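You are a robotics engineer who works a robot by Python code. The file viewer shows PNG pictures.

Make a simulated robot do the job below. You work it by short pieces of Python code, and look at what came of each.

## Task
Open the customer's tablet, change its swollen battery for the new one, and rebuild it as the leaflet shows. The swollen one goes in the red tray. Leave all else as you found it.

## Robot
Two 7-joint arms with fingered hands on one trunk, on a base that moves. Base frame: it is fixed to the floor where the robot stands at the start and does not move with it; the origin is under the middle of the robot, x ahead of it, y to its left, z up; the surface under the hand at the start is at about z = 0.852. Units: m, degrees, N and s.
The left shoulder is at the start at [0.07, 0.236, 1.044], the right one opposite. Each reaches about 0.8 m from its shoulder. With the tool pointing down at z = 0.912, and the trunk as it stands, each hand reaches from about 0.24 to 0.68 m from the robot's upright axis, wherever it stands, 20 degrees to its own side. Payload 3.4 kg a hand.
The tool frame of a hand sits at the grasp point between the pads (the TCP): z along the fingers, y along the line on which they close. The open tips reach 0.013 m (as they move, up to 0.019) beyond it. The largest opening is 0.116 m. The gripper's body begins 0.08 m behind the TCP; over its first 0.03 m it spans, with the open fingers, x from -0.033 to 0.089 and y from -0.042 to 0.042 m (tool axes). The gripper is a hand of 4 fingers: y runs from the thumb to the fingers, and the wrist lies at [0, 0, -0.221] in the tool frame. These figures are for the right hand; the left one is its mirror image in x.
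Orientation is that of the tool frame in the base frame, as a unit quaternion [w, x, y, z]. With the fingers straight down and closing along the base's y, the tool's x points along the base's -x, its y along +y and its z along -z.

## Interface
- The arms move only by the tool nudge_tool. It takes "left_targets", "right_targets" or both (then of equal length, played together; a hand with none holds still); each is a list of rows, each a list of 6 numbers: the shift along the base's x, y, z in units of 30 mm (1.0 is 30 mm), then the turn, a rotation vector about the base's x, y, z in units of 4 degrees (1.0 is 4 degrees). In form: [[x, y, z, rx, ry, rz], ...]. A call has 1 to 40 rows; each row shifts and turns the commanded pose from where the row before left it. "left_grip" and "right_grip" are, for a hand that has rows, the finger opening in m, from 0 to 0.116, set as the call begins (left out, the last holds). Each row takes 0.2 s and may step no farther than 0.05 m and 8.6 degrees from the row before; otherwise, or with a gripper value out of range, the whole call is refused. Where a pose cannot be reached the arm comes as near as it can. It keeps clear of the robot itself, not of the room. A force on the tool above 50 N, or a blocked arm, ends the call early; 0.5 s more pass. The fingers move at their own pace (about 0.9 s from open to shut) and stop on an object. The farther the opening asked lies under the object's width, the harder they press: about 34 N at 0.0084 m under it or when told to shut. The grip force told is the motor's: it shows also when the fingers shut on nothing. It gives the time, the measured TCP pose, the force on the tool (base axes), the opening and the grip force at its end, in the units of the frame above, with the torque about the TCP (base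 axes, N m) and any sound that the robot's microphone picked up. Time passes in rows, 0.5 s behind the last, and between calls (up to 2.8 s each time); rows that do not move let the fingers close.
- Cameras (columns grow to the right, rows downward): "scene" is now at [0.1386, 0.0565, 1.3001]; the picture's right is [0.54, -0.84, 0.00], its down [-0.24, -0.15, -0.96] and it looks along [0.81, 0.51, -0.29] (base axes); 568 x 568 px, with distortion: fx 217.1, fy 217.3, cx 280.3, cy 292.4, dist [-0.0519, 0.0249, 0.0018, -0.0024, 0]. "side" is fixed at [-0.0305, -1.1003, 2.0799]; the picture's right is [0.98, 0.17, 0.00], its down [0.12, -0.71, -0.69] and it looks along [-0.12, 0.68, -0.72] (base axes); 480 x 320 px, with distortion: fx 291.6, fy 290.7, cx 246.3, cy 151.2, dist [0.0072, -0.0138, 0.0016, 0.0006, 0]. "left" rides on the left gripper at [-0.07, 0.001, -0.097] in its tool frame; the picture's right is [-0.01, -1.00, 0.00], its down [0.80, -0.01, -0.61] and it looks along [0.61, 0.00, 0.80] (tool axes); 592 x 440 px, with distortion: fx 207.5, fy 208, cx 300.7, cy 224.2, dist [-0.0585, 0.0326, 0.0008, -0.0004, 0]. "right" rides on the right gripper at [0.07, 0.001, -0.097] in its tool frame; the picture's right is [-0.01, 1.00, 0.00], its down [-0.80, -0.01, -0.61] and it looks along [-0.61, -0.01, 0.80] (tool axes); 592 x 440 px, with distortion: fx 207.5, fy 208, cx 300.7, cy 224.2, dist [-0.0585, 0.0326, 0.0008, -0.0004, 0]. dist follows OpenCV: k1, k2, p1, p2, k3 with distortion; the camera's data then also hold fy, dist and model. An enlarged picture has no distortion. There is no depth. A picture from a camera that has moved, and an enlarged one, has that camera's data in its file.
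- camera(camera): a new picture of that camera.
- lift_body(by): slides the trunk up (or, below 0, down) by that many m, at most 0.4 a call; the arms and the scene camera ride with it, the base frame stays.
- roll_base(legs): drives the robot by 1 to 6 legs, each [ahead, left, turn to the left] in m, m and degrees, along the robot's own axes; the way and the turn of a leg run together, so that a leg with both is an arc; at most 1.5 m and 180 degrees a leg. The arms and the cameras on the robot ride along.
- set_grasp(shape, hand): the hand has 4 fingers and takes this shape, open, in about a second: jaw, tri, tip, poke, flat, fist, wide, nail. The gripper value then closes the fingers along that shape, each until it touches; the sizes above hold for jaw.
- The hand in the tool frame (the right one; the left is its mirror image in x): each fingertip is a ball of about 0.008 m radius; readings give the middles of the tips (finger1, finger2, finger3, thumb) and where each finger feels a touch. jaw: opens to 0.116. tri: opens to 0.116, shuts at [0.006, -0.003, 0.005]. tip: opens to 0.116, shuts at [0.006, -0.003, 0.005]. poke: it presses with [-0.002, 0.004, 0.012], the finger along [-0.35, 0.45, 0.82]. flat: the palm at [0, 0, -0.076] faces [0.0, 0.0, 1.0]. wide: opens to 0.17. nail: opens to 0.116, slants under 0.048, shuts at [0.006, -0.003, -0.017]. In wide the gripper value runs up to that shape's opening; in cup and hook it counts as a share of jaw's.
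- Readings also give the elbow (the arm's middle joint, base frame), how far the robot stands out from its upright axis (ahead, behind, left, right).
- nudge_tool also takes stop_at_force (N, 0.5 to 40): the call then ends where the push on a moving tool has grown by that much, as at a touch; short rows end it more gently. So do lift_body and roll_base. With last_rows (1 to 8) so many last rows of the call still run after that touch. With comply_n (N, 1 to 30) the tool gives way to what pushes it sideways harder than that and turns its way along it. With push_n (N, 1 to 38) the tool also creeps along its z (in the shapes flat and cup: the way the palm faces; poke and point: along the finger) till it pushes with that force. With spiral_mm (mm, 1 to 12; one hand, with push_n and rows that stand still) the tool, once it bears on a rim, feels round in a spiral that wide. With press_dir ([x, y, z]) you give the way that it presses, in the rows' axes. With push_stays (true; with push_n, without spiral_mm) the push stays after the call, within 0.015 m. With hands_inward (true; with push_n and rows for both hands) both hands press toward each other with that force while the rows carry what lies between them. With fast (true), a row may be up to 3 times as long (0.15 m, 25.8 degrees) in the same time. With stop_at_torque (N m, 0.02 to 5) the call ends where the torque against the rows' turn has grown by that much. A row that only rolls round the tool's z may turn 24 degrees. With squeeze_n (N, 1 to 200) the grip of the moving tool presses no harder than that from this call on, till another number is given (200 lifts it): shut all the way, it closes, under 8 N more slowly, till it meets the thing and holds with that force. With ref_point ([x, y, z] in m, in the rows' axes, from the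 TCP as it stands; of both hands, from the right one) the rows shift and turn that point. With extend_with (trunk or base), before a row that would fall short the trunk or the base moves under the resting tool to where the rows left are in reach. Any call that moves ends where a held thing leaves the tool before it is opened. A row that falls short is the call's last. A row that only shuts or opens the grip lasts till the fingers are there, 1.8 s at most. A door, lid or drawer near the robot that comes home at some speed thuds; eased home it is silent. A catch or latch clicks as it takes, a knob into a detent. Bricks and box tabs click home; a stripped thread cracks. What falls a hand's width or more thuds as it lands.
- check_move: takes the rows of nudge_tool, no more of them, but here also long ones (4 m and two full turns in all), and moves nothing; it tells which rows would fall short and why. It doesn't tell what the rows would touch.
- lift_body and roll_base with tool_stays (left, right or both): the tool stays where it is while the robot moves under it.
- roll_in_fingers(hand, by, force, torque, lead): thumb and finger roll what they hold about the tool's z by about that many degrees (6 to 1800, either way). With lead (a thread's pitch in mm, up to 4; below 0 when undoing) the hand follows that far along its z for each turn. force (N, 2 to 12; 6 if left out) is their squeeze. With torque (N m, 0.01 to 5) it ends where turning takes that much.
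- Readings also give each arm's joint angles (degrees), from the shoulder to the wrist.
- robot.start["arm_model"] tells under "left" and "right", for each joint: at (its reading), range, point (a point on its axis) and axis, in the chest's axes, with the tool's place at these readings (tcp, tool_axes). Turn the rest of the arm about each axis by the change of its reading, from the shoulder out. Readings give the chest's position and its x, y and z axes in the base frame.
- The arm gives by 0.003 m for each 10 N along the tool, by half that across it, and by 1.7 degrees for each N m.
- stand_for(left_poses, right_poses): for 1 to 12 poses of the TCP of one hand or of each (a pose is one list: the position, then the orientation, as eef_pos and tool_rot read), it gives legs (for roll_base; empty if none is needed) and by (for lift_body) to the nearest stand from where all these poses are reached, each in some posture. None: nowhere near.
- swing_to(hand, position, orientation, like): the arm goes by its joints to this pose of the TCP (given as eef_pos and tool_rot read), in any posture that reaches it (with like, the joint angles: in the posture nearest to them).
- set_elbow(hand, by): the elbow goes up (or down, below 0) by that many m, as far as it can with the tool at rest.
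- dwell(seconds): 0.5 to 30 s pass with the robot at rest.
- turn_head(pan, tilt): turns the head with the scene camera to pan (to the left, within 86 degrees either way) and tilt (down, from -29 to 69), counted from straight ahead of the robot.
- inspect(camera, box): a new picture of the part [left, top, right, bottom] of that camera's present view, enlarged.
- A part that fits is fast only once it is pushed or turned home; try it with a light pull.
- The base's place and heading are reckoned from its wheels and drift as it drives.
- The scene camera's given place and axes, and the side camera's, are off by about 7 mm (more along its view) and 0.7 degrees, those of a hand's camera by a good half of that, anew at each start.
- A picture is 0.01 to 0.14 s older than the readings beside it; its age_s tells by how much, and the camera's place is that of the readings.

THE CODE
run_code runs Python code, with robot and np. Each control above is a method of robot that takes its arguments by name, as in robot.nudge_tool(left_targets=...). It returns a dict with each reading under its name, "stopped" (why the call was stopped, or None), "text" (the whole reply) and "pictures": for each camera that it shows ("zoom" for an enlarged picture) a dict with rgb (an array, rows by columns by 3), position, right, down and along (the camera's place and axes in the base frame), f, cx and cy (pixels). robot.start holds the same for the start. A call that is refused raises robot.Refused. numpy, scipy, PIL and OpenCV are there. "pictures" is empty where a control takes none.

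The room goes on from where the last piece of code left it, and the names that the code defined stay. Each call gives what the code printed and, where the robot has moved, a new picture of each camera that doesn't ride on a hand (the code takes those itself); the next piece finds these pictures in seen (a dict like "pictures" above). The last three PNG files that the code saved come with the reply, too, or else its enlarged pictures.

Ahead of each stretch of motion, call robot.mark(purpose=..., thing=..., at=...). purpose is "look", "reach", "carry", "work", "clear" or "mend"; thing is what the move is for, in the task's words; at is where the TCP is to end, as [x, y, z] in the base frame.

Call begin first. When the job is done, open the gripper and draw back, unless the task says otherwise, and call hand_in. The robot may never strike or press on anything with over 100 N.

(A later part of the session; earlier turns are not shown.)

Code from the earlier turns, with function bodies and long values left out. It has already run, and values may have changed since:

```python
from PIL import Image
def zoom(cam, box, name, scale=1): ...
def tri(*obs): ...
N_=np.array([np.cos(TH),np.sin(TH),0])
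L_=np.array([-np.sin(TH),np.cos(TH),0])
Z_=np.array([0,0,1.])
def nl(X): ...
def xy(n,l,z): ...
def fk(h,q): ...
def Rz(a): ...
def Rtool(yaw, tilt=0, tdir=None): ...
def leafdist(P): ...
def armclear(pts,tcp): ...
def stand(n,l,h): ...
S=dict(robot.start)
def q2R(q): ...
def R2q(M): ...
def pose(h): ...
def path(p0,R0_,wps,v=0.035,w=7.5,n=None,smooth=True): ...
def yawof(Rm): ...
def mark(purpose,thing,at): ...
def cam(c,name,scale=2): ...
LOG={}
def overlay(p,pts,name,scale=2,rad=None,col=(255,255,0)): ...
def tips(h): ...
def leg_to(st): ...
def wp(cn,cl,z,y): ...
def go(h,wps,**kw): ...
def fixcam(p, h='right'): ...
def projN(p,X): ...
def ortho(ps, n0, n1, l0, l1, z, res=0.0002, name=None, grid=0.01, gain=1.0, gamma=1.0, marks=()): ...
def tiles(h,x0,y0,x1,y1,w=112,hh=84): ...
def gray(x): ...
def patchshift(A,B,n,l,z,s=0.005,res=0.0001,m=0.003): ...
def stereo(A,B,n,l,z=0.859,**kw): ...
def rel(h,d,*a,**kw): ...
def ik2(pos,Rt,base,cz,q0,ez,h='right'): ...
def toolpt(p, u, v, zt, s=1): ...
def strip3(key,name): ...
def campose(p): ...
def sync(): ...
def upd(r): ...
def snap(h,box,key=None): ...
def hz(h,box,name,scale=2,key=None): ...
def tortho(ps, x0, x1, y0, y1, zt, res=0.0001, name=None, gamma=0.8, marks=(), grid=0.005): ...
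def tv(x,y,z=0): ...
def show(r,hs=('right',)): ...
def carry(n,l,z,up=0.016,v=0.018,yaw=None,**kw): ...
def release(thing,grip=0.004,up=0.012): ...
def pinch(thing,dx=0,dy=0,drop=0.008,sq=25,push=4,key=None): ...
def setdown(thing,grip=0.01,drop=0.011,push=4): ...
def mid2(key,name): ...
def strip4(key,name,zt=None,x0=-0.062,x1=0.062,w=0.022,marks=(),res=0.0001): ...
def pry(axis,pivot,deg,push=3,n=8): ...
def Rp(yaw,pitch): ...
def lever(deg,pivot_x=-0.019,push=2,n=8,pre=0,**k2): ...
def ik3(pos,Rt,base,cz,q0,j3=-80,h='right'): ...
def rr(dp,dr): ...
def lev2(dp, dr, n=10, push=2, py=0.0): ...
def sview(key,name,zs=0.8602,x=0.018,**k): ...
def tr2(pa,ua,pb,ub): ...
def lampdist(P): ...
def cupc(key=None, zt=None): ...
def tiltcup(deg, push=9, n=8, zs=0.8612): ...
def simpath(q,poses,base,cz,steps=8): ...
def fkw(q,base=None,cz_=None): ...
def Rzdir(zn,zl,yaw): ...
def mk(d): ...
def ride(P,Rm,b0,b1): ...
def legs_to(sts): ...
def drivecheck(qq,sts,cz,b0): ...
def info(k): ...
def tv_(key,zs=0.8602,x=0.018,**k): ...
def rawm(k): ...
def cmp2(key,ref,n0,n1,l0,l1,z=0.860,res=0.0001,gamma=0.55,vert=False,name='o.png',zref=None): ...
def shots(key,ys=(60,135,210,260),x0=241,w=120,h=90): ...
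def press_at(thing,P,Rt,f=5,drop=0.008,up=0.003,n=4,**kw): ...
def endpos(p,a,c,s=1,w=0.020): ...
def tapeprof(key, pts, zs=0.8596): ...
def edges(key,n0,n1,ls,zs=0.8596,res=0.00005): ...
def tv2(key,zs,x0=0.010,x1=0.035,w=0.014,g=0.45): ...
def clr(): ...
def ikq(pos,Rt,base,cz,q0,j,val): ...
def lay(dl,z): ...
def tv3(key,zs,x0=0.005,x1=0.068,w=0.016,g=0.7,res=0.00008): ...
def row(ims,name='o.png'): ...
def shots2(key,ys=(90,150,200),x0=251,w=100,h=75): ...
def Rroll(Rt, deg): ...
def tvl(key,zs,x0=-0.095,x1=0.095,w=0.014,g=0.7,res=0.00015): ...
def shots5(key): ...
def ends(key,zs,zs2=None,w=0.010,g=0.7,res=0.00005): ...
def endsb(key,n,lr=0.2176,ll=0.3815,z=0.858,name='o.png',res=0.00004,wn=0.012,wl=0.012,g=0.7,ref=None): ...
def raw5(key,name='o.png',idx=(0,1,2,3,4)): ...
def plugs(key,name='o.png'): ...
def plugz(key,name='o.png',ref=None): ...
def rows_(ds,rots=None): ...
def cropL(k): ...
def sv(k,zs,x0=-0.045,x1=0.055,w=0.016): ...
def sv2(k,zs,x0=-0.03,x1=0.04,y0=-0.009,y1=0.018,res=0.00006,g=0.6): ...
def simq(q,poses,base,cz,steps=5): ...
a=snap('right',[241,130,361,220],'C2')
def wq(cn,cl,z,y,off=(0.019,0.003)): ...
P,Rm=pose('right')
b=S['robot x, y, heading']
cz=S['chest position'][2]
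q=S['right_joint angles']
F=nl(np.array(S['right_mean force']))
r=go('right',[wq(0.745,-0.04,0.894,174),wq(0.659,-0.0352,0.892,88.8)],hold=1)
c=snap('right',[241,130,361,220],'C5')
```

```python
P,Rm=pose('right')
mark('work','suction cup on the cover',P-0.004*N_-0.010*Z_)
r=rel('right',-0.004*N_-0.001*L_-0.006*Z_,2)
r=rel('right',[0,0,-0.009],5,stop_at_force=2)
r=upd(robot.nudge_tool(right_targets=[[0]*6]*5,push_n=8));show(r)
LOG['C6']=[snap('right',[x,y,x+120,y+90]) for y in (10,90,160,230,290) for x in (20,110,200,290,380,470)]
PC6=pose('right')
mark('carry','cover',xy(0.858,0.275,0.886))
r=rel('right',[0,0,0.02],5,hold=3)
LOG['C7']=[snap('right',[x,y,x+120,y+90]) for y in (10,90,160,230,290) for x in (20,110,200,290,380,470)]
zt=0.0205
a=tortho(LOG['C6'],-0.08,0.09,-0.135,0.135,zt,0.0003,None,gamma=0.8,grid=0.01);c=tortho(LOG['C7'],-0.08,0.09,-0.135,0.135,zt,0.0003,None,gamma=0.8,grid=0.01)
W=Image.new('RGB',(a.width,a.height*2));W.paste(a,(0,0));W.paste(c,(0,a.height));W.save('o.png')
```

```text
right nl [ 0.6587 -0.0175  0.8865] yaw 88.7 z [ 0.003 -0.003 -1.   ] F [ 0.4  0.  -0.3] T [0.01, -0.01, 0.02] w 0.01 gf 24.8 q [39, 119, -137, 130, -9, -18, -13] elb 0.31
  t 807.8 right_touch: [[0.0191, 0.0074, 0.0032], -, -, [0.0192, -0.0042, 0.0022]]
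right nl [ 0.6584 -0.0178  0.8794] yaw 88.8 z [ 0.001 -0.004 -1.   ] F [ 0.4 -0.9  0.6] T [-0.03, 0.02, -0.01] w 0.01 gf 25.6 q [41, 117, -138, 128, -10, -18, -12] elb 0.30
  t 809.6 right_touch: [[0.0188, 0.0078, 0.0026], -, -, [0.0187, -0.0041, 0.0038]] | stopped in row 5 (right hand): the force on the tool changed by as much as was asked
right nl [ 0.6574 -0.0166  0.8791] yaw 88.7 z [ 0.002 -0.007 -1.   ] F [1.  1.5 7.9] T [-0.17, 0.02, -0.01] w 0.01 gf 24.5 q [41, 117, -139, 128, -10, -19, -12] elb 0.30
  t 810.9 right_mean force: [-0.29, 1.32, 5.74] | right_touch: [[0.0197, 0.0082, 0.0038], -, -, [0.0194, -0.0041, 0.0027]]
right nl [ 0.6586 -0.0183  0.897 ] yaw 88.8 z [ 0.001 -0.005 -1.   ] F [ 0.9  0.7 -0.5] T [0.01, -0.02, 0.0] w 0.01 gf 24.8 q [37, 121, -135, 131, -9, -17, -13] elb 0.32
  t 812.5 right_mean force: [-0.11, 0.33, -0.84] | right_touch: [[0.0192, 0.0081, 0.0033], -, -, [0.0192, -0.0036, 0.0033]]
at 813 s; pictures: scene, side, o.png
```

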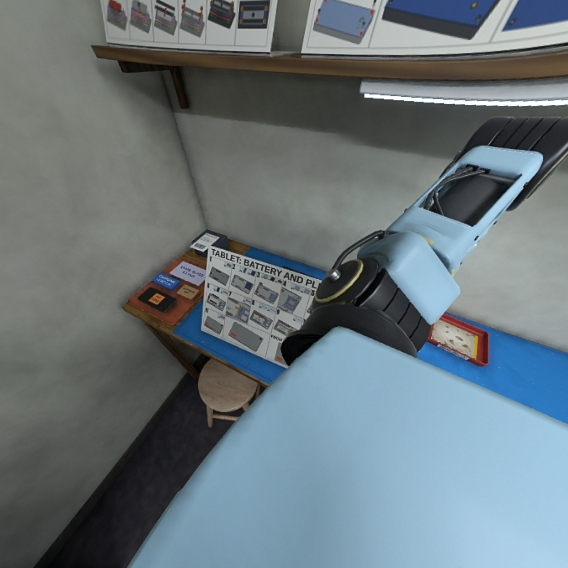

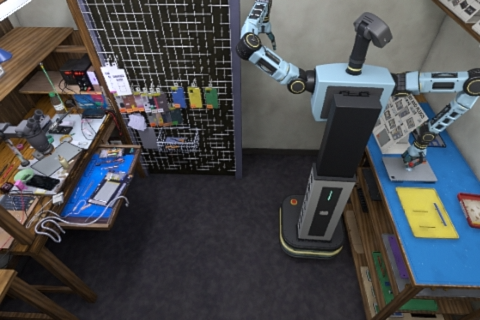

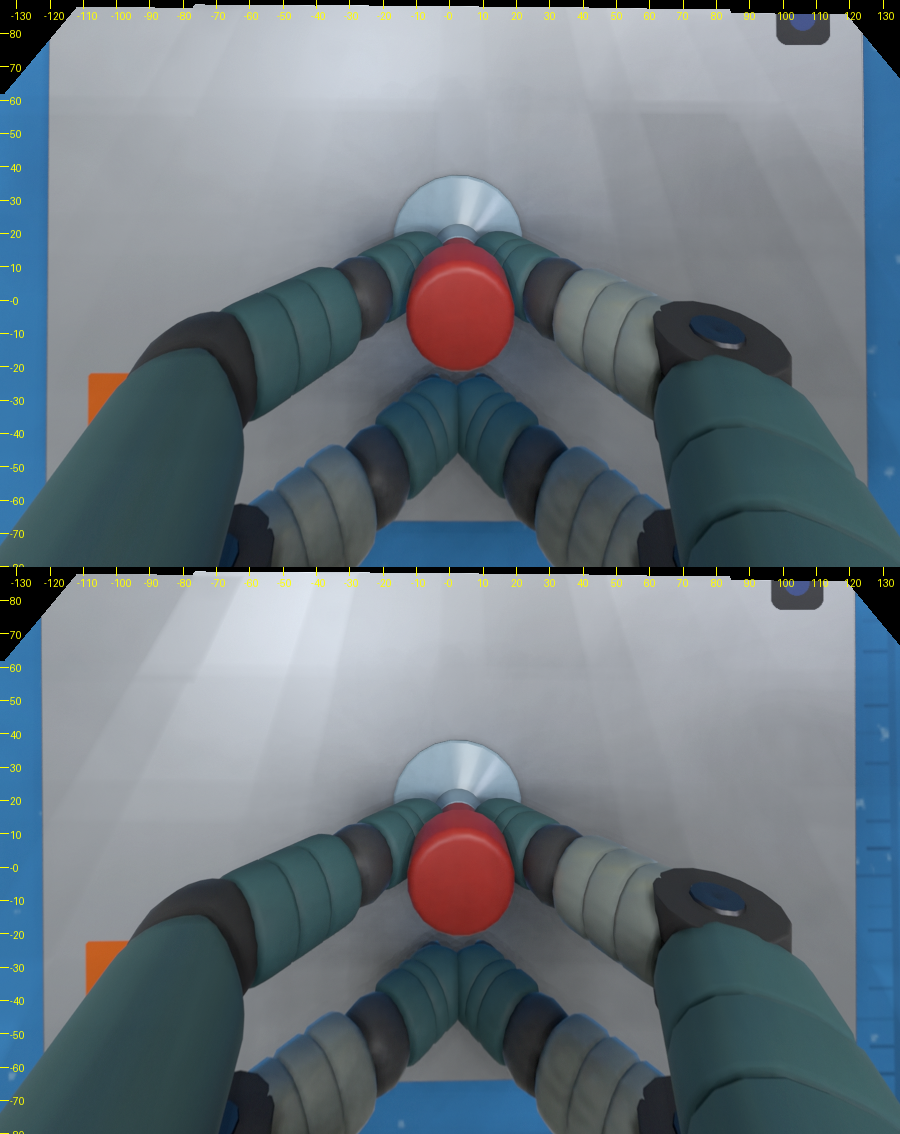

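```python
th=88.8
def wc(cn,cl,z,y): return wq(cn,cl,z,y,off=(0.018,0.001))
B=[wc(0.70,-0.035,0.906,th),wc(0.84,-0.02,0.906,th+20),wc(0.872,0.10,0.906,th+80),wc(0.8762,0.24,0.904,178.4),wc(0.8762,0.2745,0.897,178.4)]
rows=path(*pose('right'),B,v=0.028,w=6.5);print(len(rows));c=robot.check_move(right_targets=rows);print(c['text'])
assert 'every row' in c['text']
r=go('right',B,v=0.028,w=6.5,hold=2);print(clr(),lampdist(np.array(S['right_elbow'])))
def wide(key): LOG[key]=[snap('right',[x,y,x+120,y+90]) for y in (10,90,160,230,290) for x in (0,100,200,290,380,470)]
wide('C8')
a=ortho(LOG['C8'],0.72,0.96,0.08,0.47,0.8535,0.0003,'tmp.bmp',gamma=0.8);a=Image.open('tmp.bmp').copy()
c=ortho(LOG['F1'],0.72,0.96,0.08,0.47,0.8535,0.0003,'tmp.bmp',gamma=0.8);c=Image.open('tmp.bmp').copy()
a.save('o.png');c.save('o2.png')
tortho(LOG['C8'],-0.08,0.09,-0.135,0.135,0.0205,0.0003,'o3.png',gamma=0.8,grid=0.01)
```

```text
25
every row is in reach
right fingertips at the last pose, as now bent (base frame): [[0.821, 0.404, 0.893], [0.782, 0.405, 0.895], [0.781, 0.414, 0.895], [0.818, 0.426, 0.893]]
right nl [0.8573 0.2773 0.8948] yaw 178.3 z [-0.004 -0.    -1.   ] F [-0.6  0.3 -1. ] T [-0.05, 0.01, 0.04] w 0.0099 gf 25.0 q [4, 94, -51, 81, -74, 44, -18] elb 0.21
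  t 818.1 right_mean force: [0.99, 0.31, -1.53] | right_touch: [[0.0193, 0.0072, 0.0026], -, -, [0.0188, -0.0045, 0.0033]]
0.134 0.15014830054013703
at 818 s; pictures: scene, side, o.png, o2.png, o3.png
```

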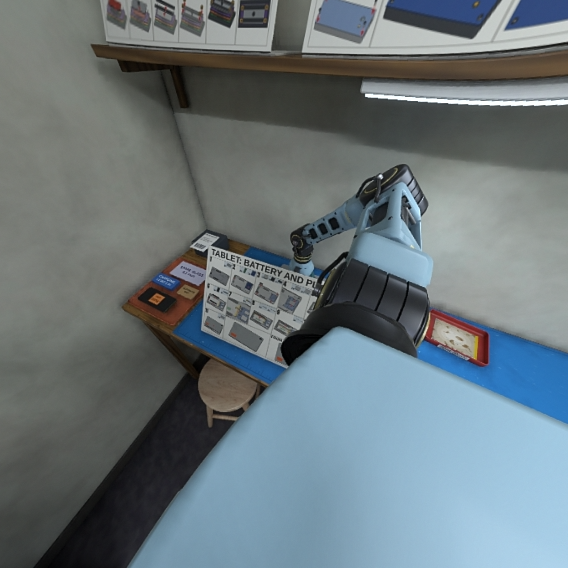

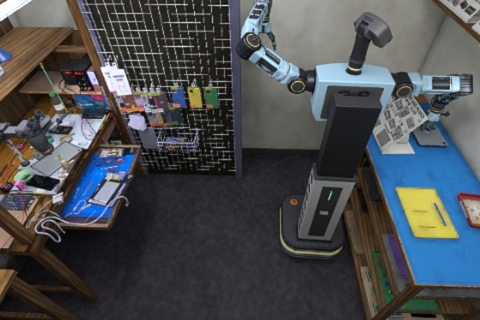

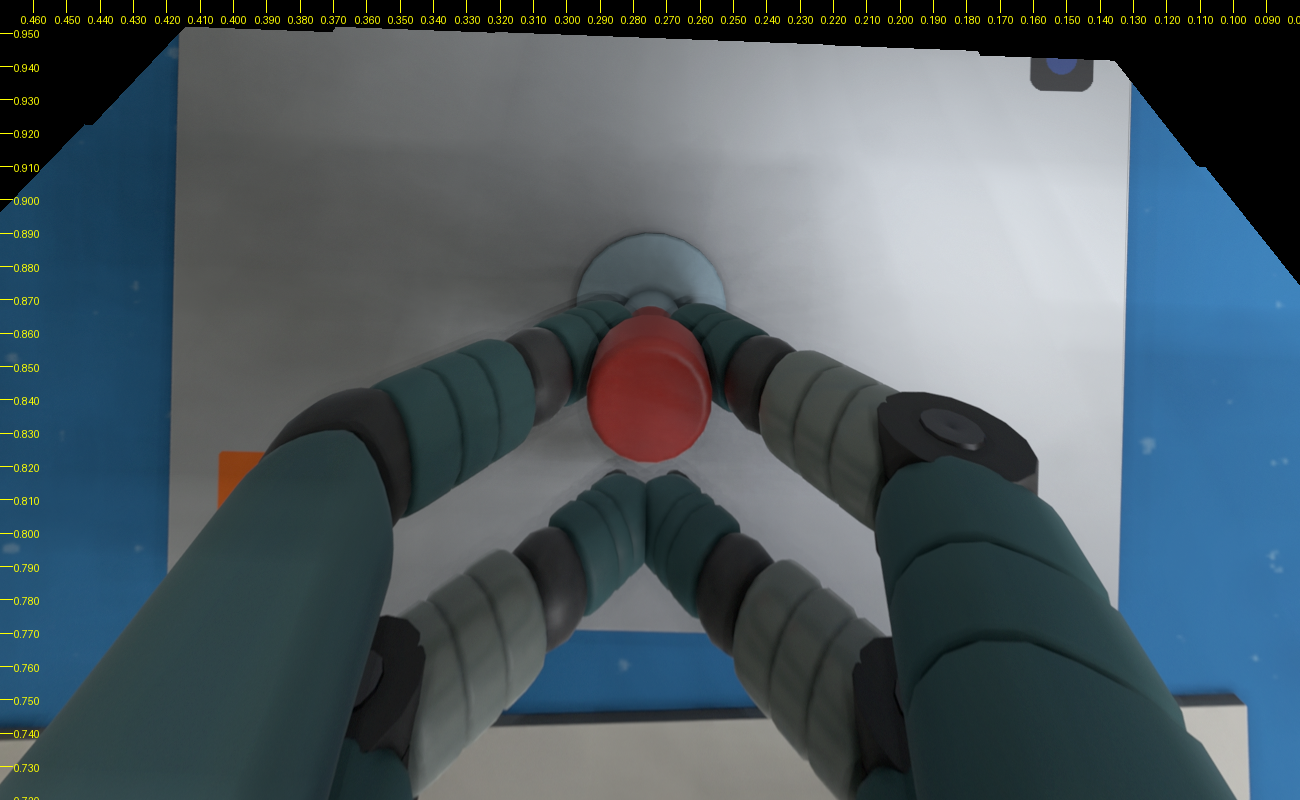

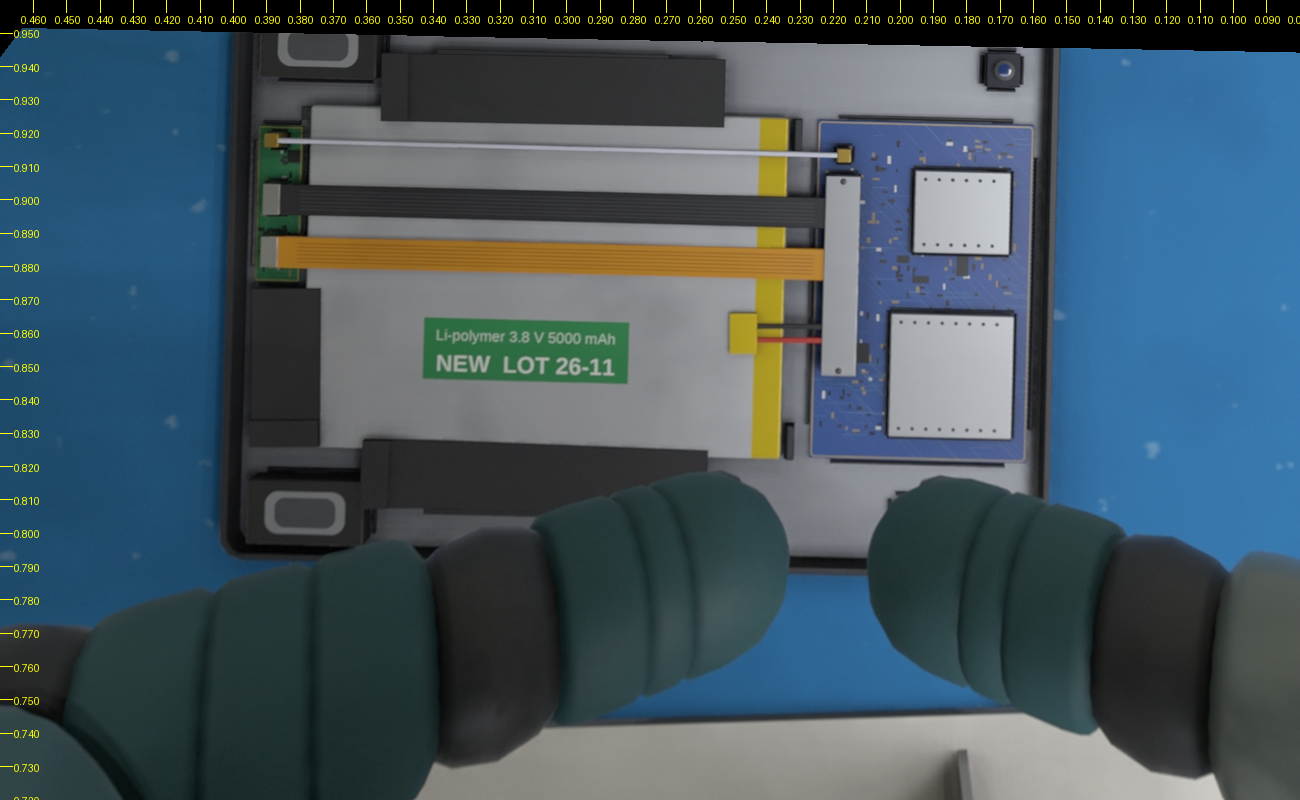

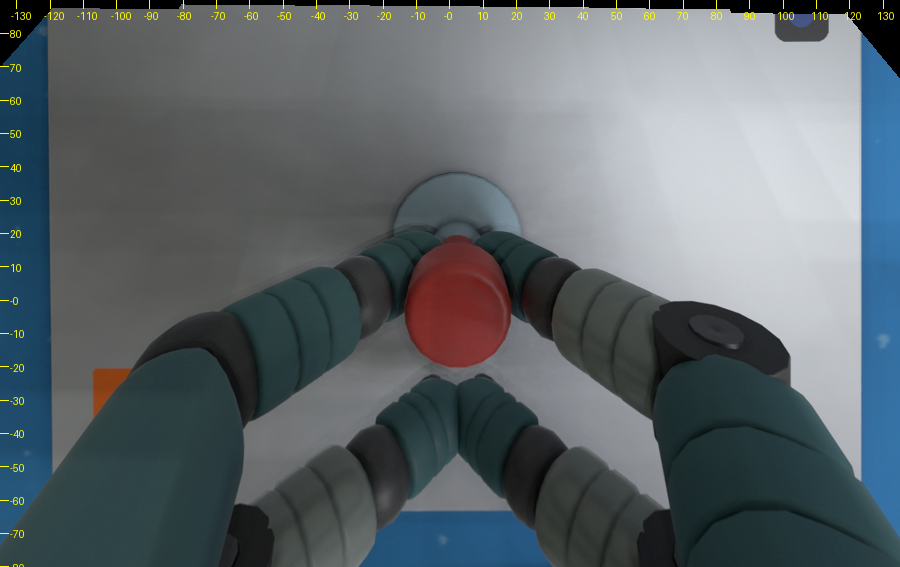

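```python
def oi(k,n0,n1,l0,l1,z,res=0.0001,g=0.55):
    p=LOG[k];p=p if isinstance(p,list) else [p]
    ortho(p,n0,n1,l0,l1,z,res,'tmp.bmp',gamma=g,grid=0.005);return Image.open('tmp.bmp').copy()
def col(ims):
    W=Image.new('RGB',(max(i.width for i in ims),sum(i.height for i in ims)));y=0
    for im in ims: W.paste(im,(0,y));y+=im.height
    return W
z=0.861
A=col([oi('F1',0.925,0.955,0.38,0.41,z),oi('F1',0.86,0.89,0.38,0.41,z),oi('F1',0.785,0.815,0.38,0.41,z)])
B_=col([oi('F1',0.92,0.95,0.14,0.17,z),oi('F1',0.82,0.85,0.14,0.17,z),oi('F1',0.78,0.81,0.205,0.235,z)])
C=col([oi('t0',0.935,0.965,0.375,0.405,z),oi('t0',0.86,0.89,0.375,0.405,z),oi('t0',0.78,0.81,0.375,0.405,z)])
D=col([oi('t0',0.93,0.96,0.14,0.17,z),oi('t0',0.86,0.89,0.14,0.17,z),oi('t0',0.78,0.81,0.14,0.17,z)])
row([A,B_,C,D],'o.png')
```

```text
at 818 s; pictures: o.png
```

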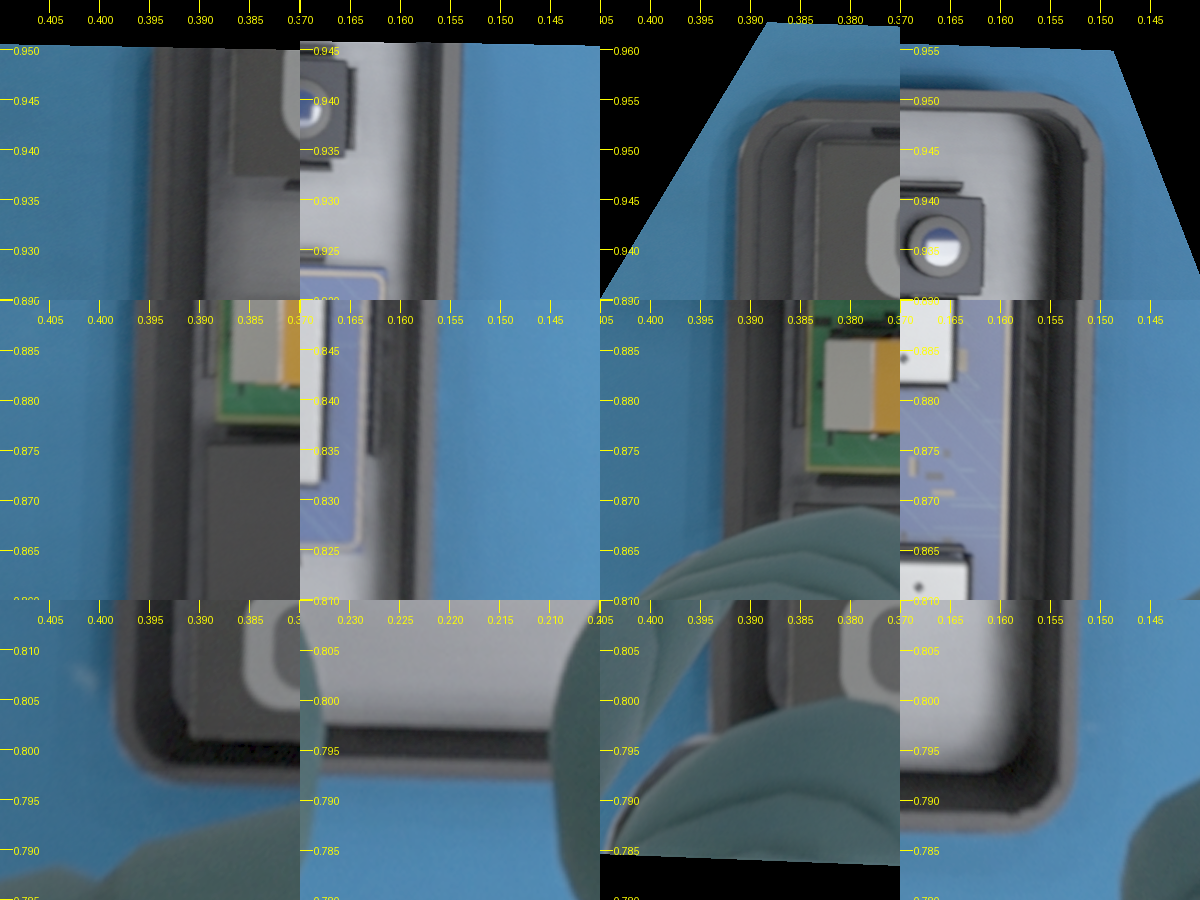

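```python
P,Rm=pose('right')
mark('work','cover',xy(0.857,0.2785,0.8825))
r=rel('right',-0.0003*N_+0.0012*L_-0.003*Z_,2,rot=(0,0,-0.3),hold=1)
r=rel('right',[0,0,-0.012],9,stop_at_force=2.0)
wide('C9')
tortho(LOG['C9'],-0.08,0.09,-0.135,0.135,0.0196,0.0003,'o3.png',gamma=0.8,grid=0.01)
ortho(LOG['C9'],0.72,0.96,0.08,0.47,0.8535,0.0003,'o.png',gamma=0.8)
```

```text
right nl [0.8578 0.2788 0.8919] yaw 178.3 z [-0.003  0.001 -1.   ] F [ 0.7  0.4 -1.3] T [-0.01, 0.03, 0.03] w 0.0099 gf 24.4 q [4, 93, -51, 80, -74, 44, -18] elb 0.21
  t 818.9 right_touch: [[0.0186, 0.0081, 0.0032], -, -, [0.0191, -0.0037, 0.0033]]
right nl [0.8569 0.2775 0.8837] yaw 178.4 z [-0.003 -0.001 -1.   ] F [-0.2 -0.7 -1.5] T [-0.01, 0.01, 0.06] w 0.0099 gf 25.4 q [4, 91, -51, 79, -76, 44, -18] elb 0.20
  t 821.4 right_touch: [[0.0187, 0.0074, 0.0029], -, -, [0.0184, -0.0032, 0.0032]] | stopped in row 9 (right hand): the force on the tool changed by as much as was asked
at 821 s; pictures: scene, side, o3.png, o.png
```

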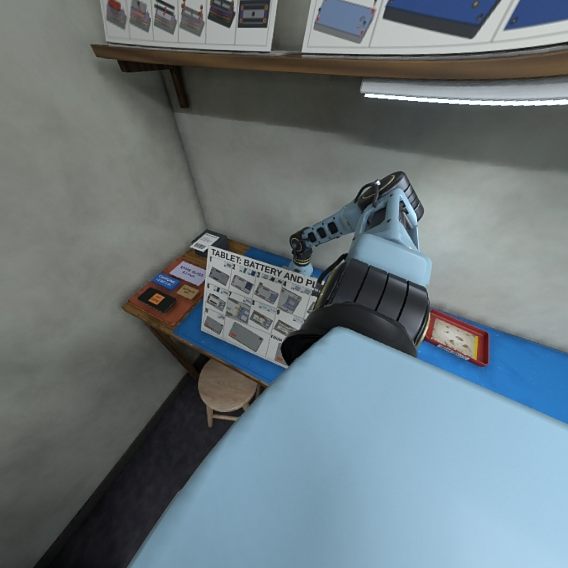

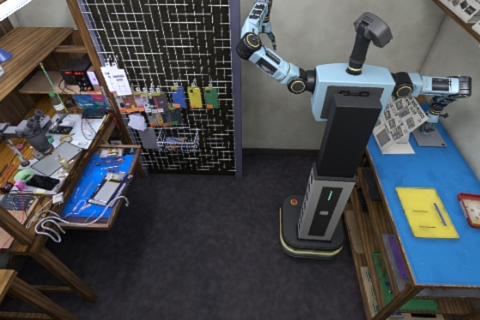

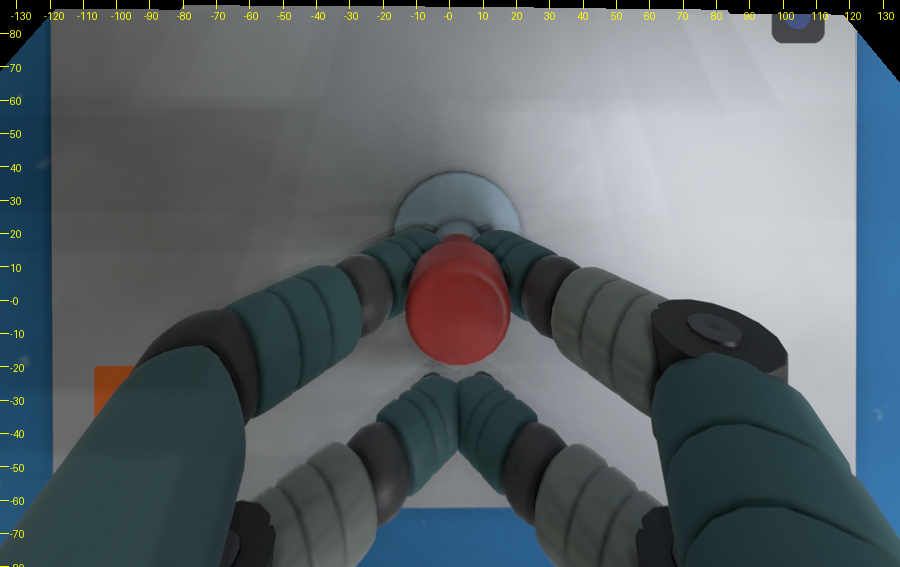

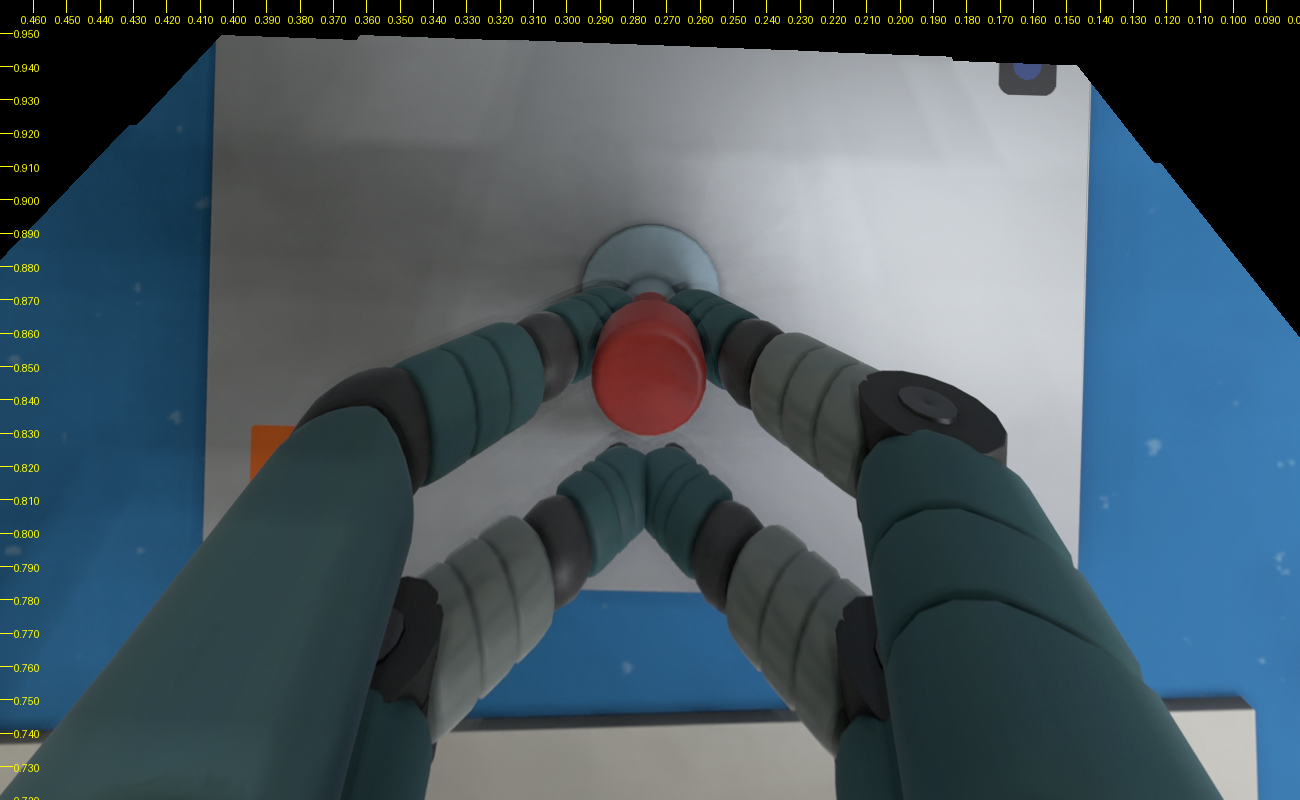

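```python
r=upd(robot.nudge_tool(right_targets=[[0]*6]*6,push_n=5));show(r)
wide('C10')
tortho(LOG['C10'],-0.08,0.09,-0.135,0.135,0.0196,0.0003,'o3.png',gamma=0.8,grid=0.01)
ortho(LOG['C10'],0.72,0.96,0.08,0.47,0.8535,0.0003,'o.png',gamma=0.8)
```

```text
right nl [0.8576 0.277  0.8834] yaw 178.2 z [ 0.    -0.001 -1.   ] F [ 0.5 -1.2  4.3] T [0.0, -0.06, -0.03] w 0.0099 gf 24.4 q [4, 91, -51, 79, -76, 44, -18] elb 0.20
  t 822.9 right_mean force: [0.75, -0.77, 2.8] | right_touch: [[0.0192, 0.0076, 0.0029], -, -, [0.0185, -0.004, 0.003]]
at 823 s; pictures: scene, side, o3.png, o.png
```

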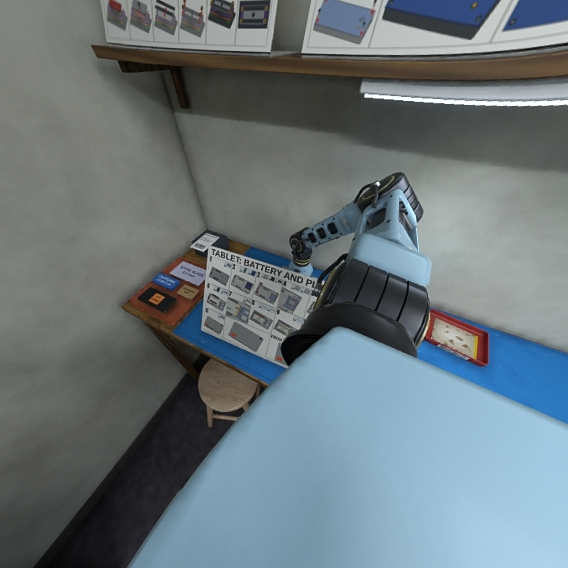

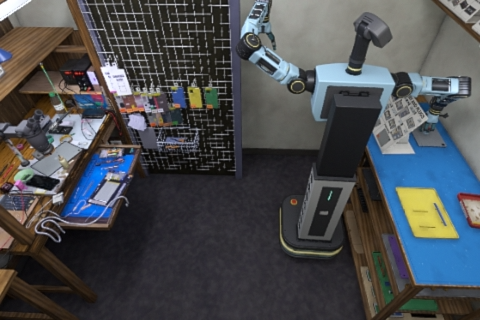

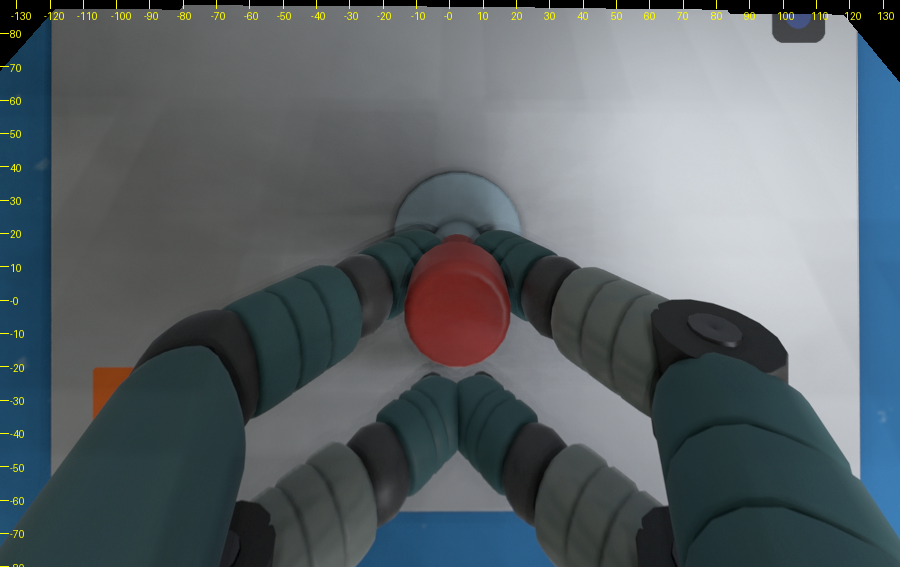

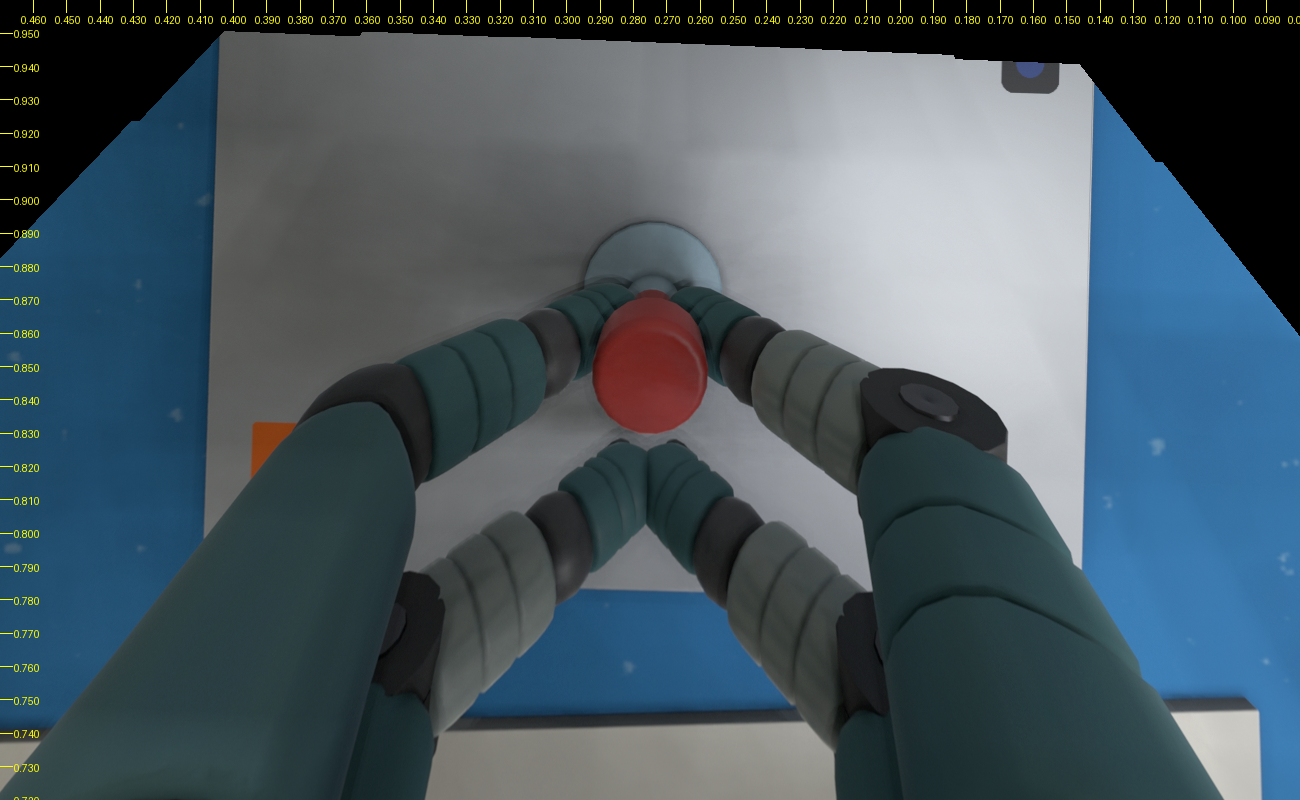

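```python
r=upd(robot.nudge_tool(right_targets=[[0,0,0,0,0,-0.2/4/3]]*3+[[0]*6]*4,push_n=14));show(r)
wide('C11')
ortho(LOG['C11'],0.72,0.96,0.08,0.47,0.8535,0.0003,'o.png',gamma=0.8)
```

```text
right nl [0.8569 0.2781 0.8804] yaw 177.8 z [ 0.005 -0.002 -1.   ] F [ 1.2 -1.3 12.6] T [0.01, -0.25, -0.02] w 0.0095 gf 25.1 q [4, 90, -50, 78, -77, 45, -17] elb 0.20
  t 824.5 right_mean force: [1.76, -0.77, 12.37] | right_touch: [[0.0189, 0.0068, 0.0031], -, -, [0.0195, -0.0054, 0.0019]]
at 824 s; pictures: scene, side, o.png
```

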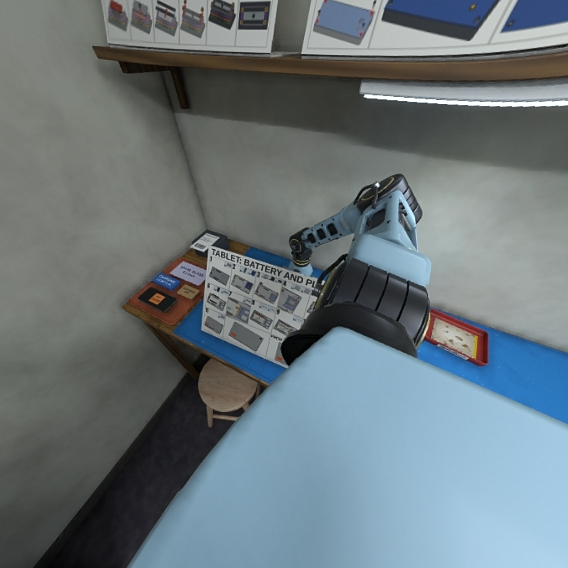

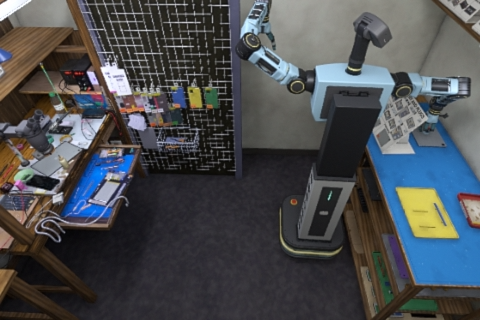

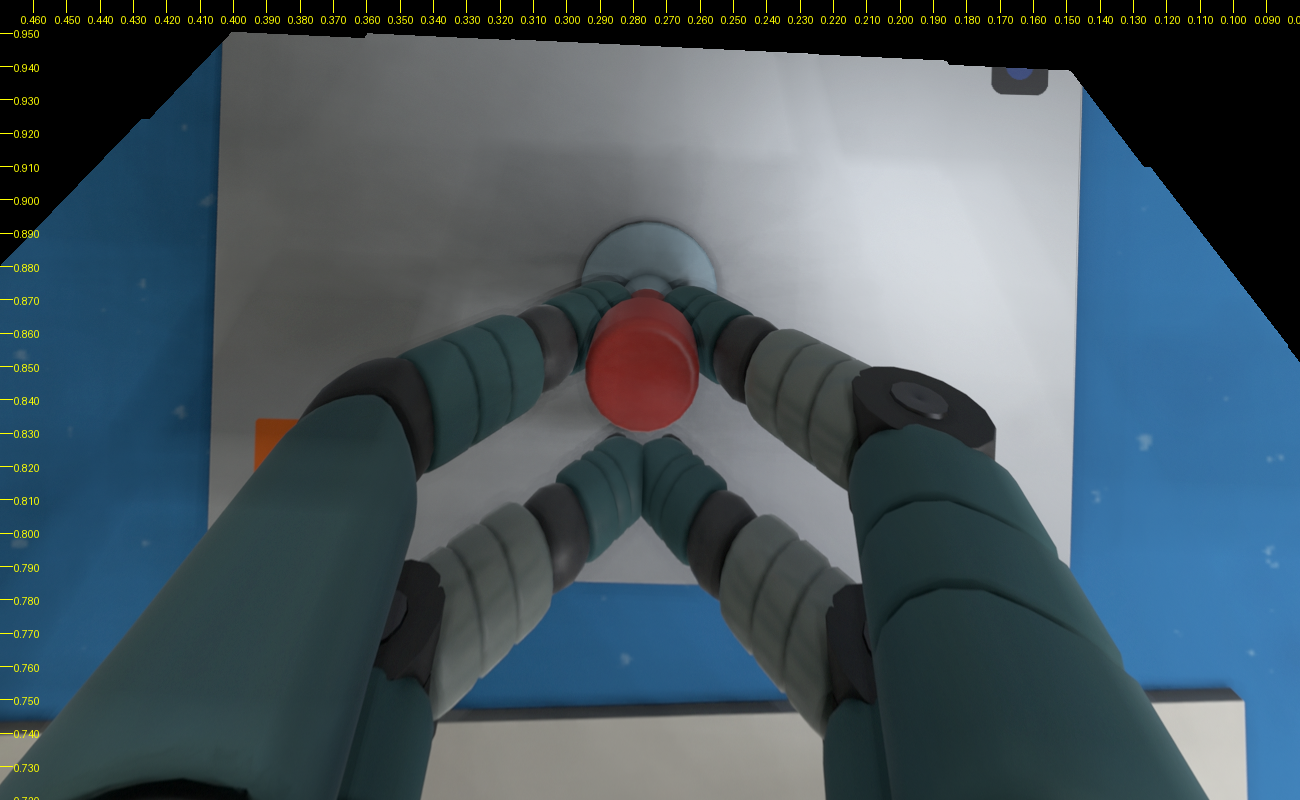

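```python
ortho([LOG['h2']] if not isinstance(LOG['h2'],list) else LOG['h2'],0.72,0.96,0.08,0.47,0.8535,0.0003,'o.png',gamma=0.8)
ortho([LOG['h3']] if not isinstance(LOG['h3'],list) else LOG['h3'],0.72,0.96,0.08,0.47,0.8535,0.0003,'o2.png',gamma=0.8)
p=zoom('side',[400,115,460,160],'o3.png')
```

```text
at 824 s; pictures: o.png, o2.png, o3.png
```

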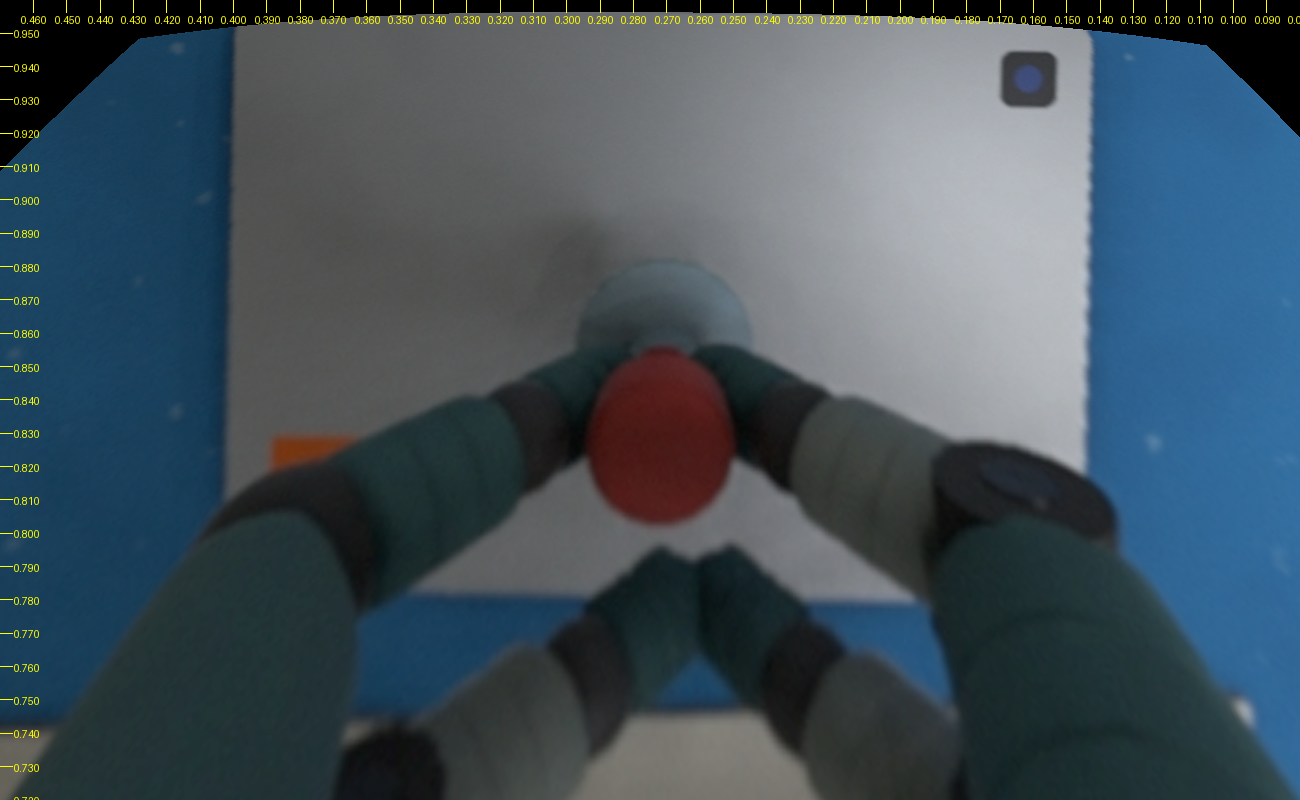

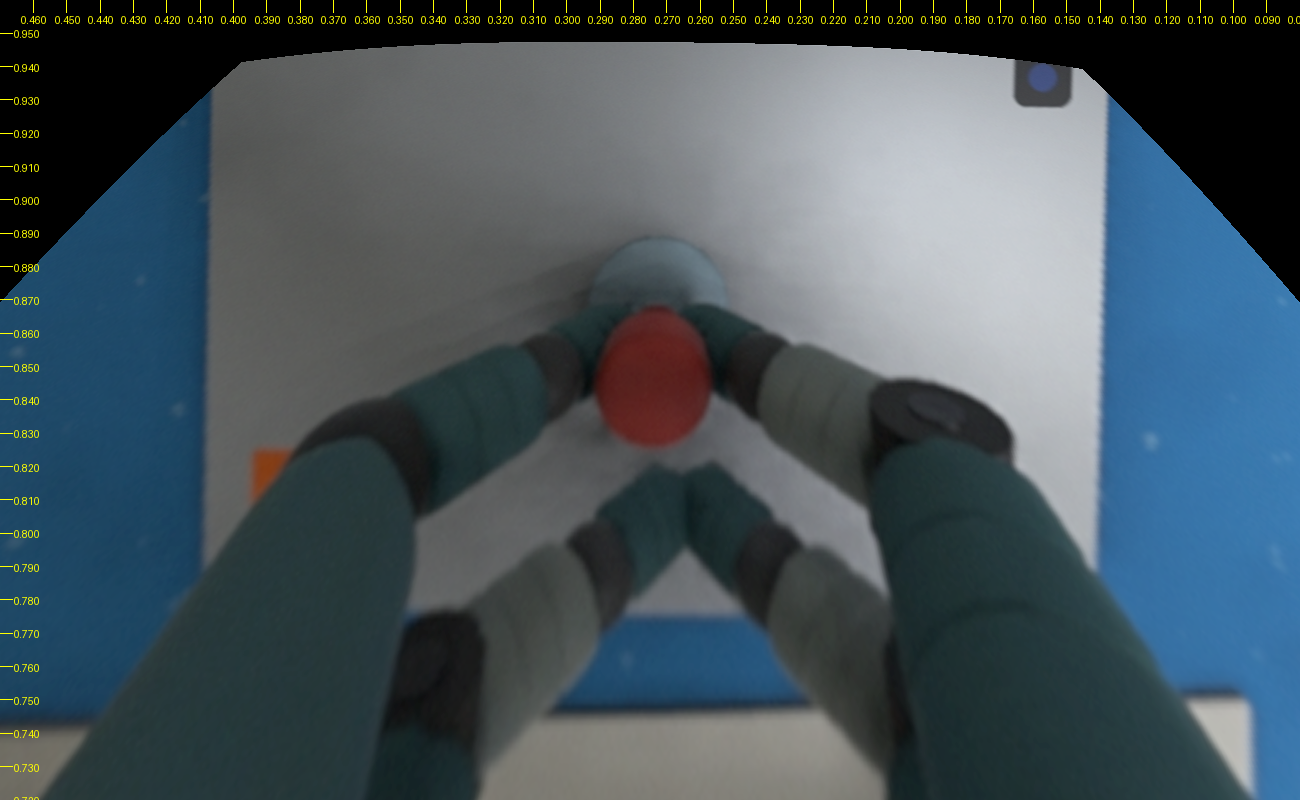

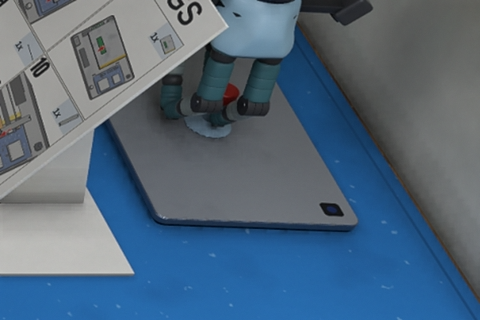

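```python
pn=robot.camera(camera='right')['pictures']['right'];pn['pose']=campose(pn);LOG['C12']=[pn]
from scipy import ndimage as ndi
def meas(key,specks,verbose=True):
    p=LOG[key];p=p if isinstance(p,list) else [p]
    res=0.0002;n1,l1=0.96,0.47
    im=ortho(p,0.72,n1,0.08,l1,0.8535,res).astype(float);Rr=im[...,0]
    pts=[]
    for (n,l) in specks:
        y=(n1-n)/res;x=(l1-l)/res
        for it in range(4):
            w=22 if it==0 else 16
            sub=ndi.gaussian_filter(Rr,2)[int(y)-w:int(y)+w+1,int(x)-w:int(x)+w+1];sub=sub-np.median(sub);sub=np.clip(sub-0.4*sub.max(),0,None)
            cy,cx=ndi.center_of_mass(sub);y=int(y)-w+cy;x=int(x)-w+cx
        pts.append((n1-(y+.5)*res,l1-(x+.5)*res))
    pts=np.array(pts)
    ed=[]
    for n in (0.83,0.845,0.86,0.875,0.89,0.905,0.92):
        y=int((n1-n)/res);prof=Rr[y-8:y+9].mean(0);e=[]
        for lo,hi,sg in ((0.412,0.395,1),(0.152,0.135,-1)):
            a,b_=int((l1-lo)/res),int((l1-hi)/res);g=sg*np.gradient(ndi.gaussian_filter1d(prof,2))[a:b_];i=g.argmax();s=slice(max(i-8,0),i+9);ww=np.clip(g[s]-0.3*g[i],0,None)
            e.append(l1-(a+(np.arange(len(g))[s]*ww).sum()/ww.sum()+.5)*res)
        ed.append((n,*e))
    cam_=fixcam(p[0])['position'];return pts,np.array(ed),nl(np.array(cam_))
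sp=[(0.8365,0.4168),(0.8750,0.4285),(0.8275,0.1245)]
out={}
for k in ('h2','C12','C11','C10','C9'):
    pts,ed,c=meas(k,sp);D=np.linalg.norm(pts[0]-pts[2]);D2=np.linalg.norm(pts[1]-pts[2]);Lc=np.polyval(np.polyfit(ed[:,0],ed[:,1]-ed[:,2],1),[0.832,0.852])
    H=(c[2]-0.8535)*0.2944/D
    print(k,'D %.2f %.2f'%(D*1e3,D2*1e3),'L',(Lc*1e3).round(2),'H %.1f'%(H*1e3),'h %.2f'%(1e3*H*(1-0.241/(Lc[0]*0.2944/D))),((ed[:,1]-ed[:,2])*1e3).round(1))
```

```text
h2 D 293.58 308.45 L [257.95 257.87] H 171.0 h 11.68 [257.8 257.9 258.  257.9 257.7 257.7 257.5]
C12 D 289.25 303.87 L [259.09 258.96] H 128.8 h 11.10 [259.2 258.8 258.9 258.9 258.8 258.6 258.5]
C11 D 289.71 304.44 L [258.86 258.77] H 128.6 h 10.79 [258.9 258.8 258.8 258.7 258.6 258.5 258.5]
C10 D 294.60 309.68 L [263.53 263.39] H 129.1 h 10.95 [263.5 263.4 263.4 263.2 263.1 263.  262.9]
C9 D 293.64 308.67 L [262.82 262.85] H 129.6 h 11.07 [262.8 262.8 262.9 262.9 262.9 262.9 263. ]
at 824 s; pictures: none, as the robot has not moved
```

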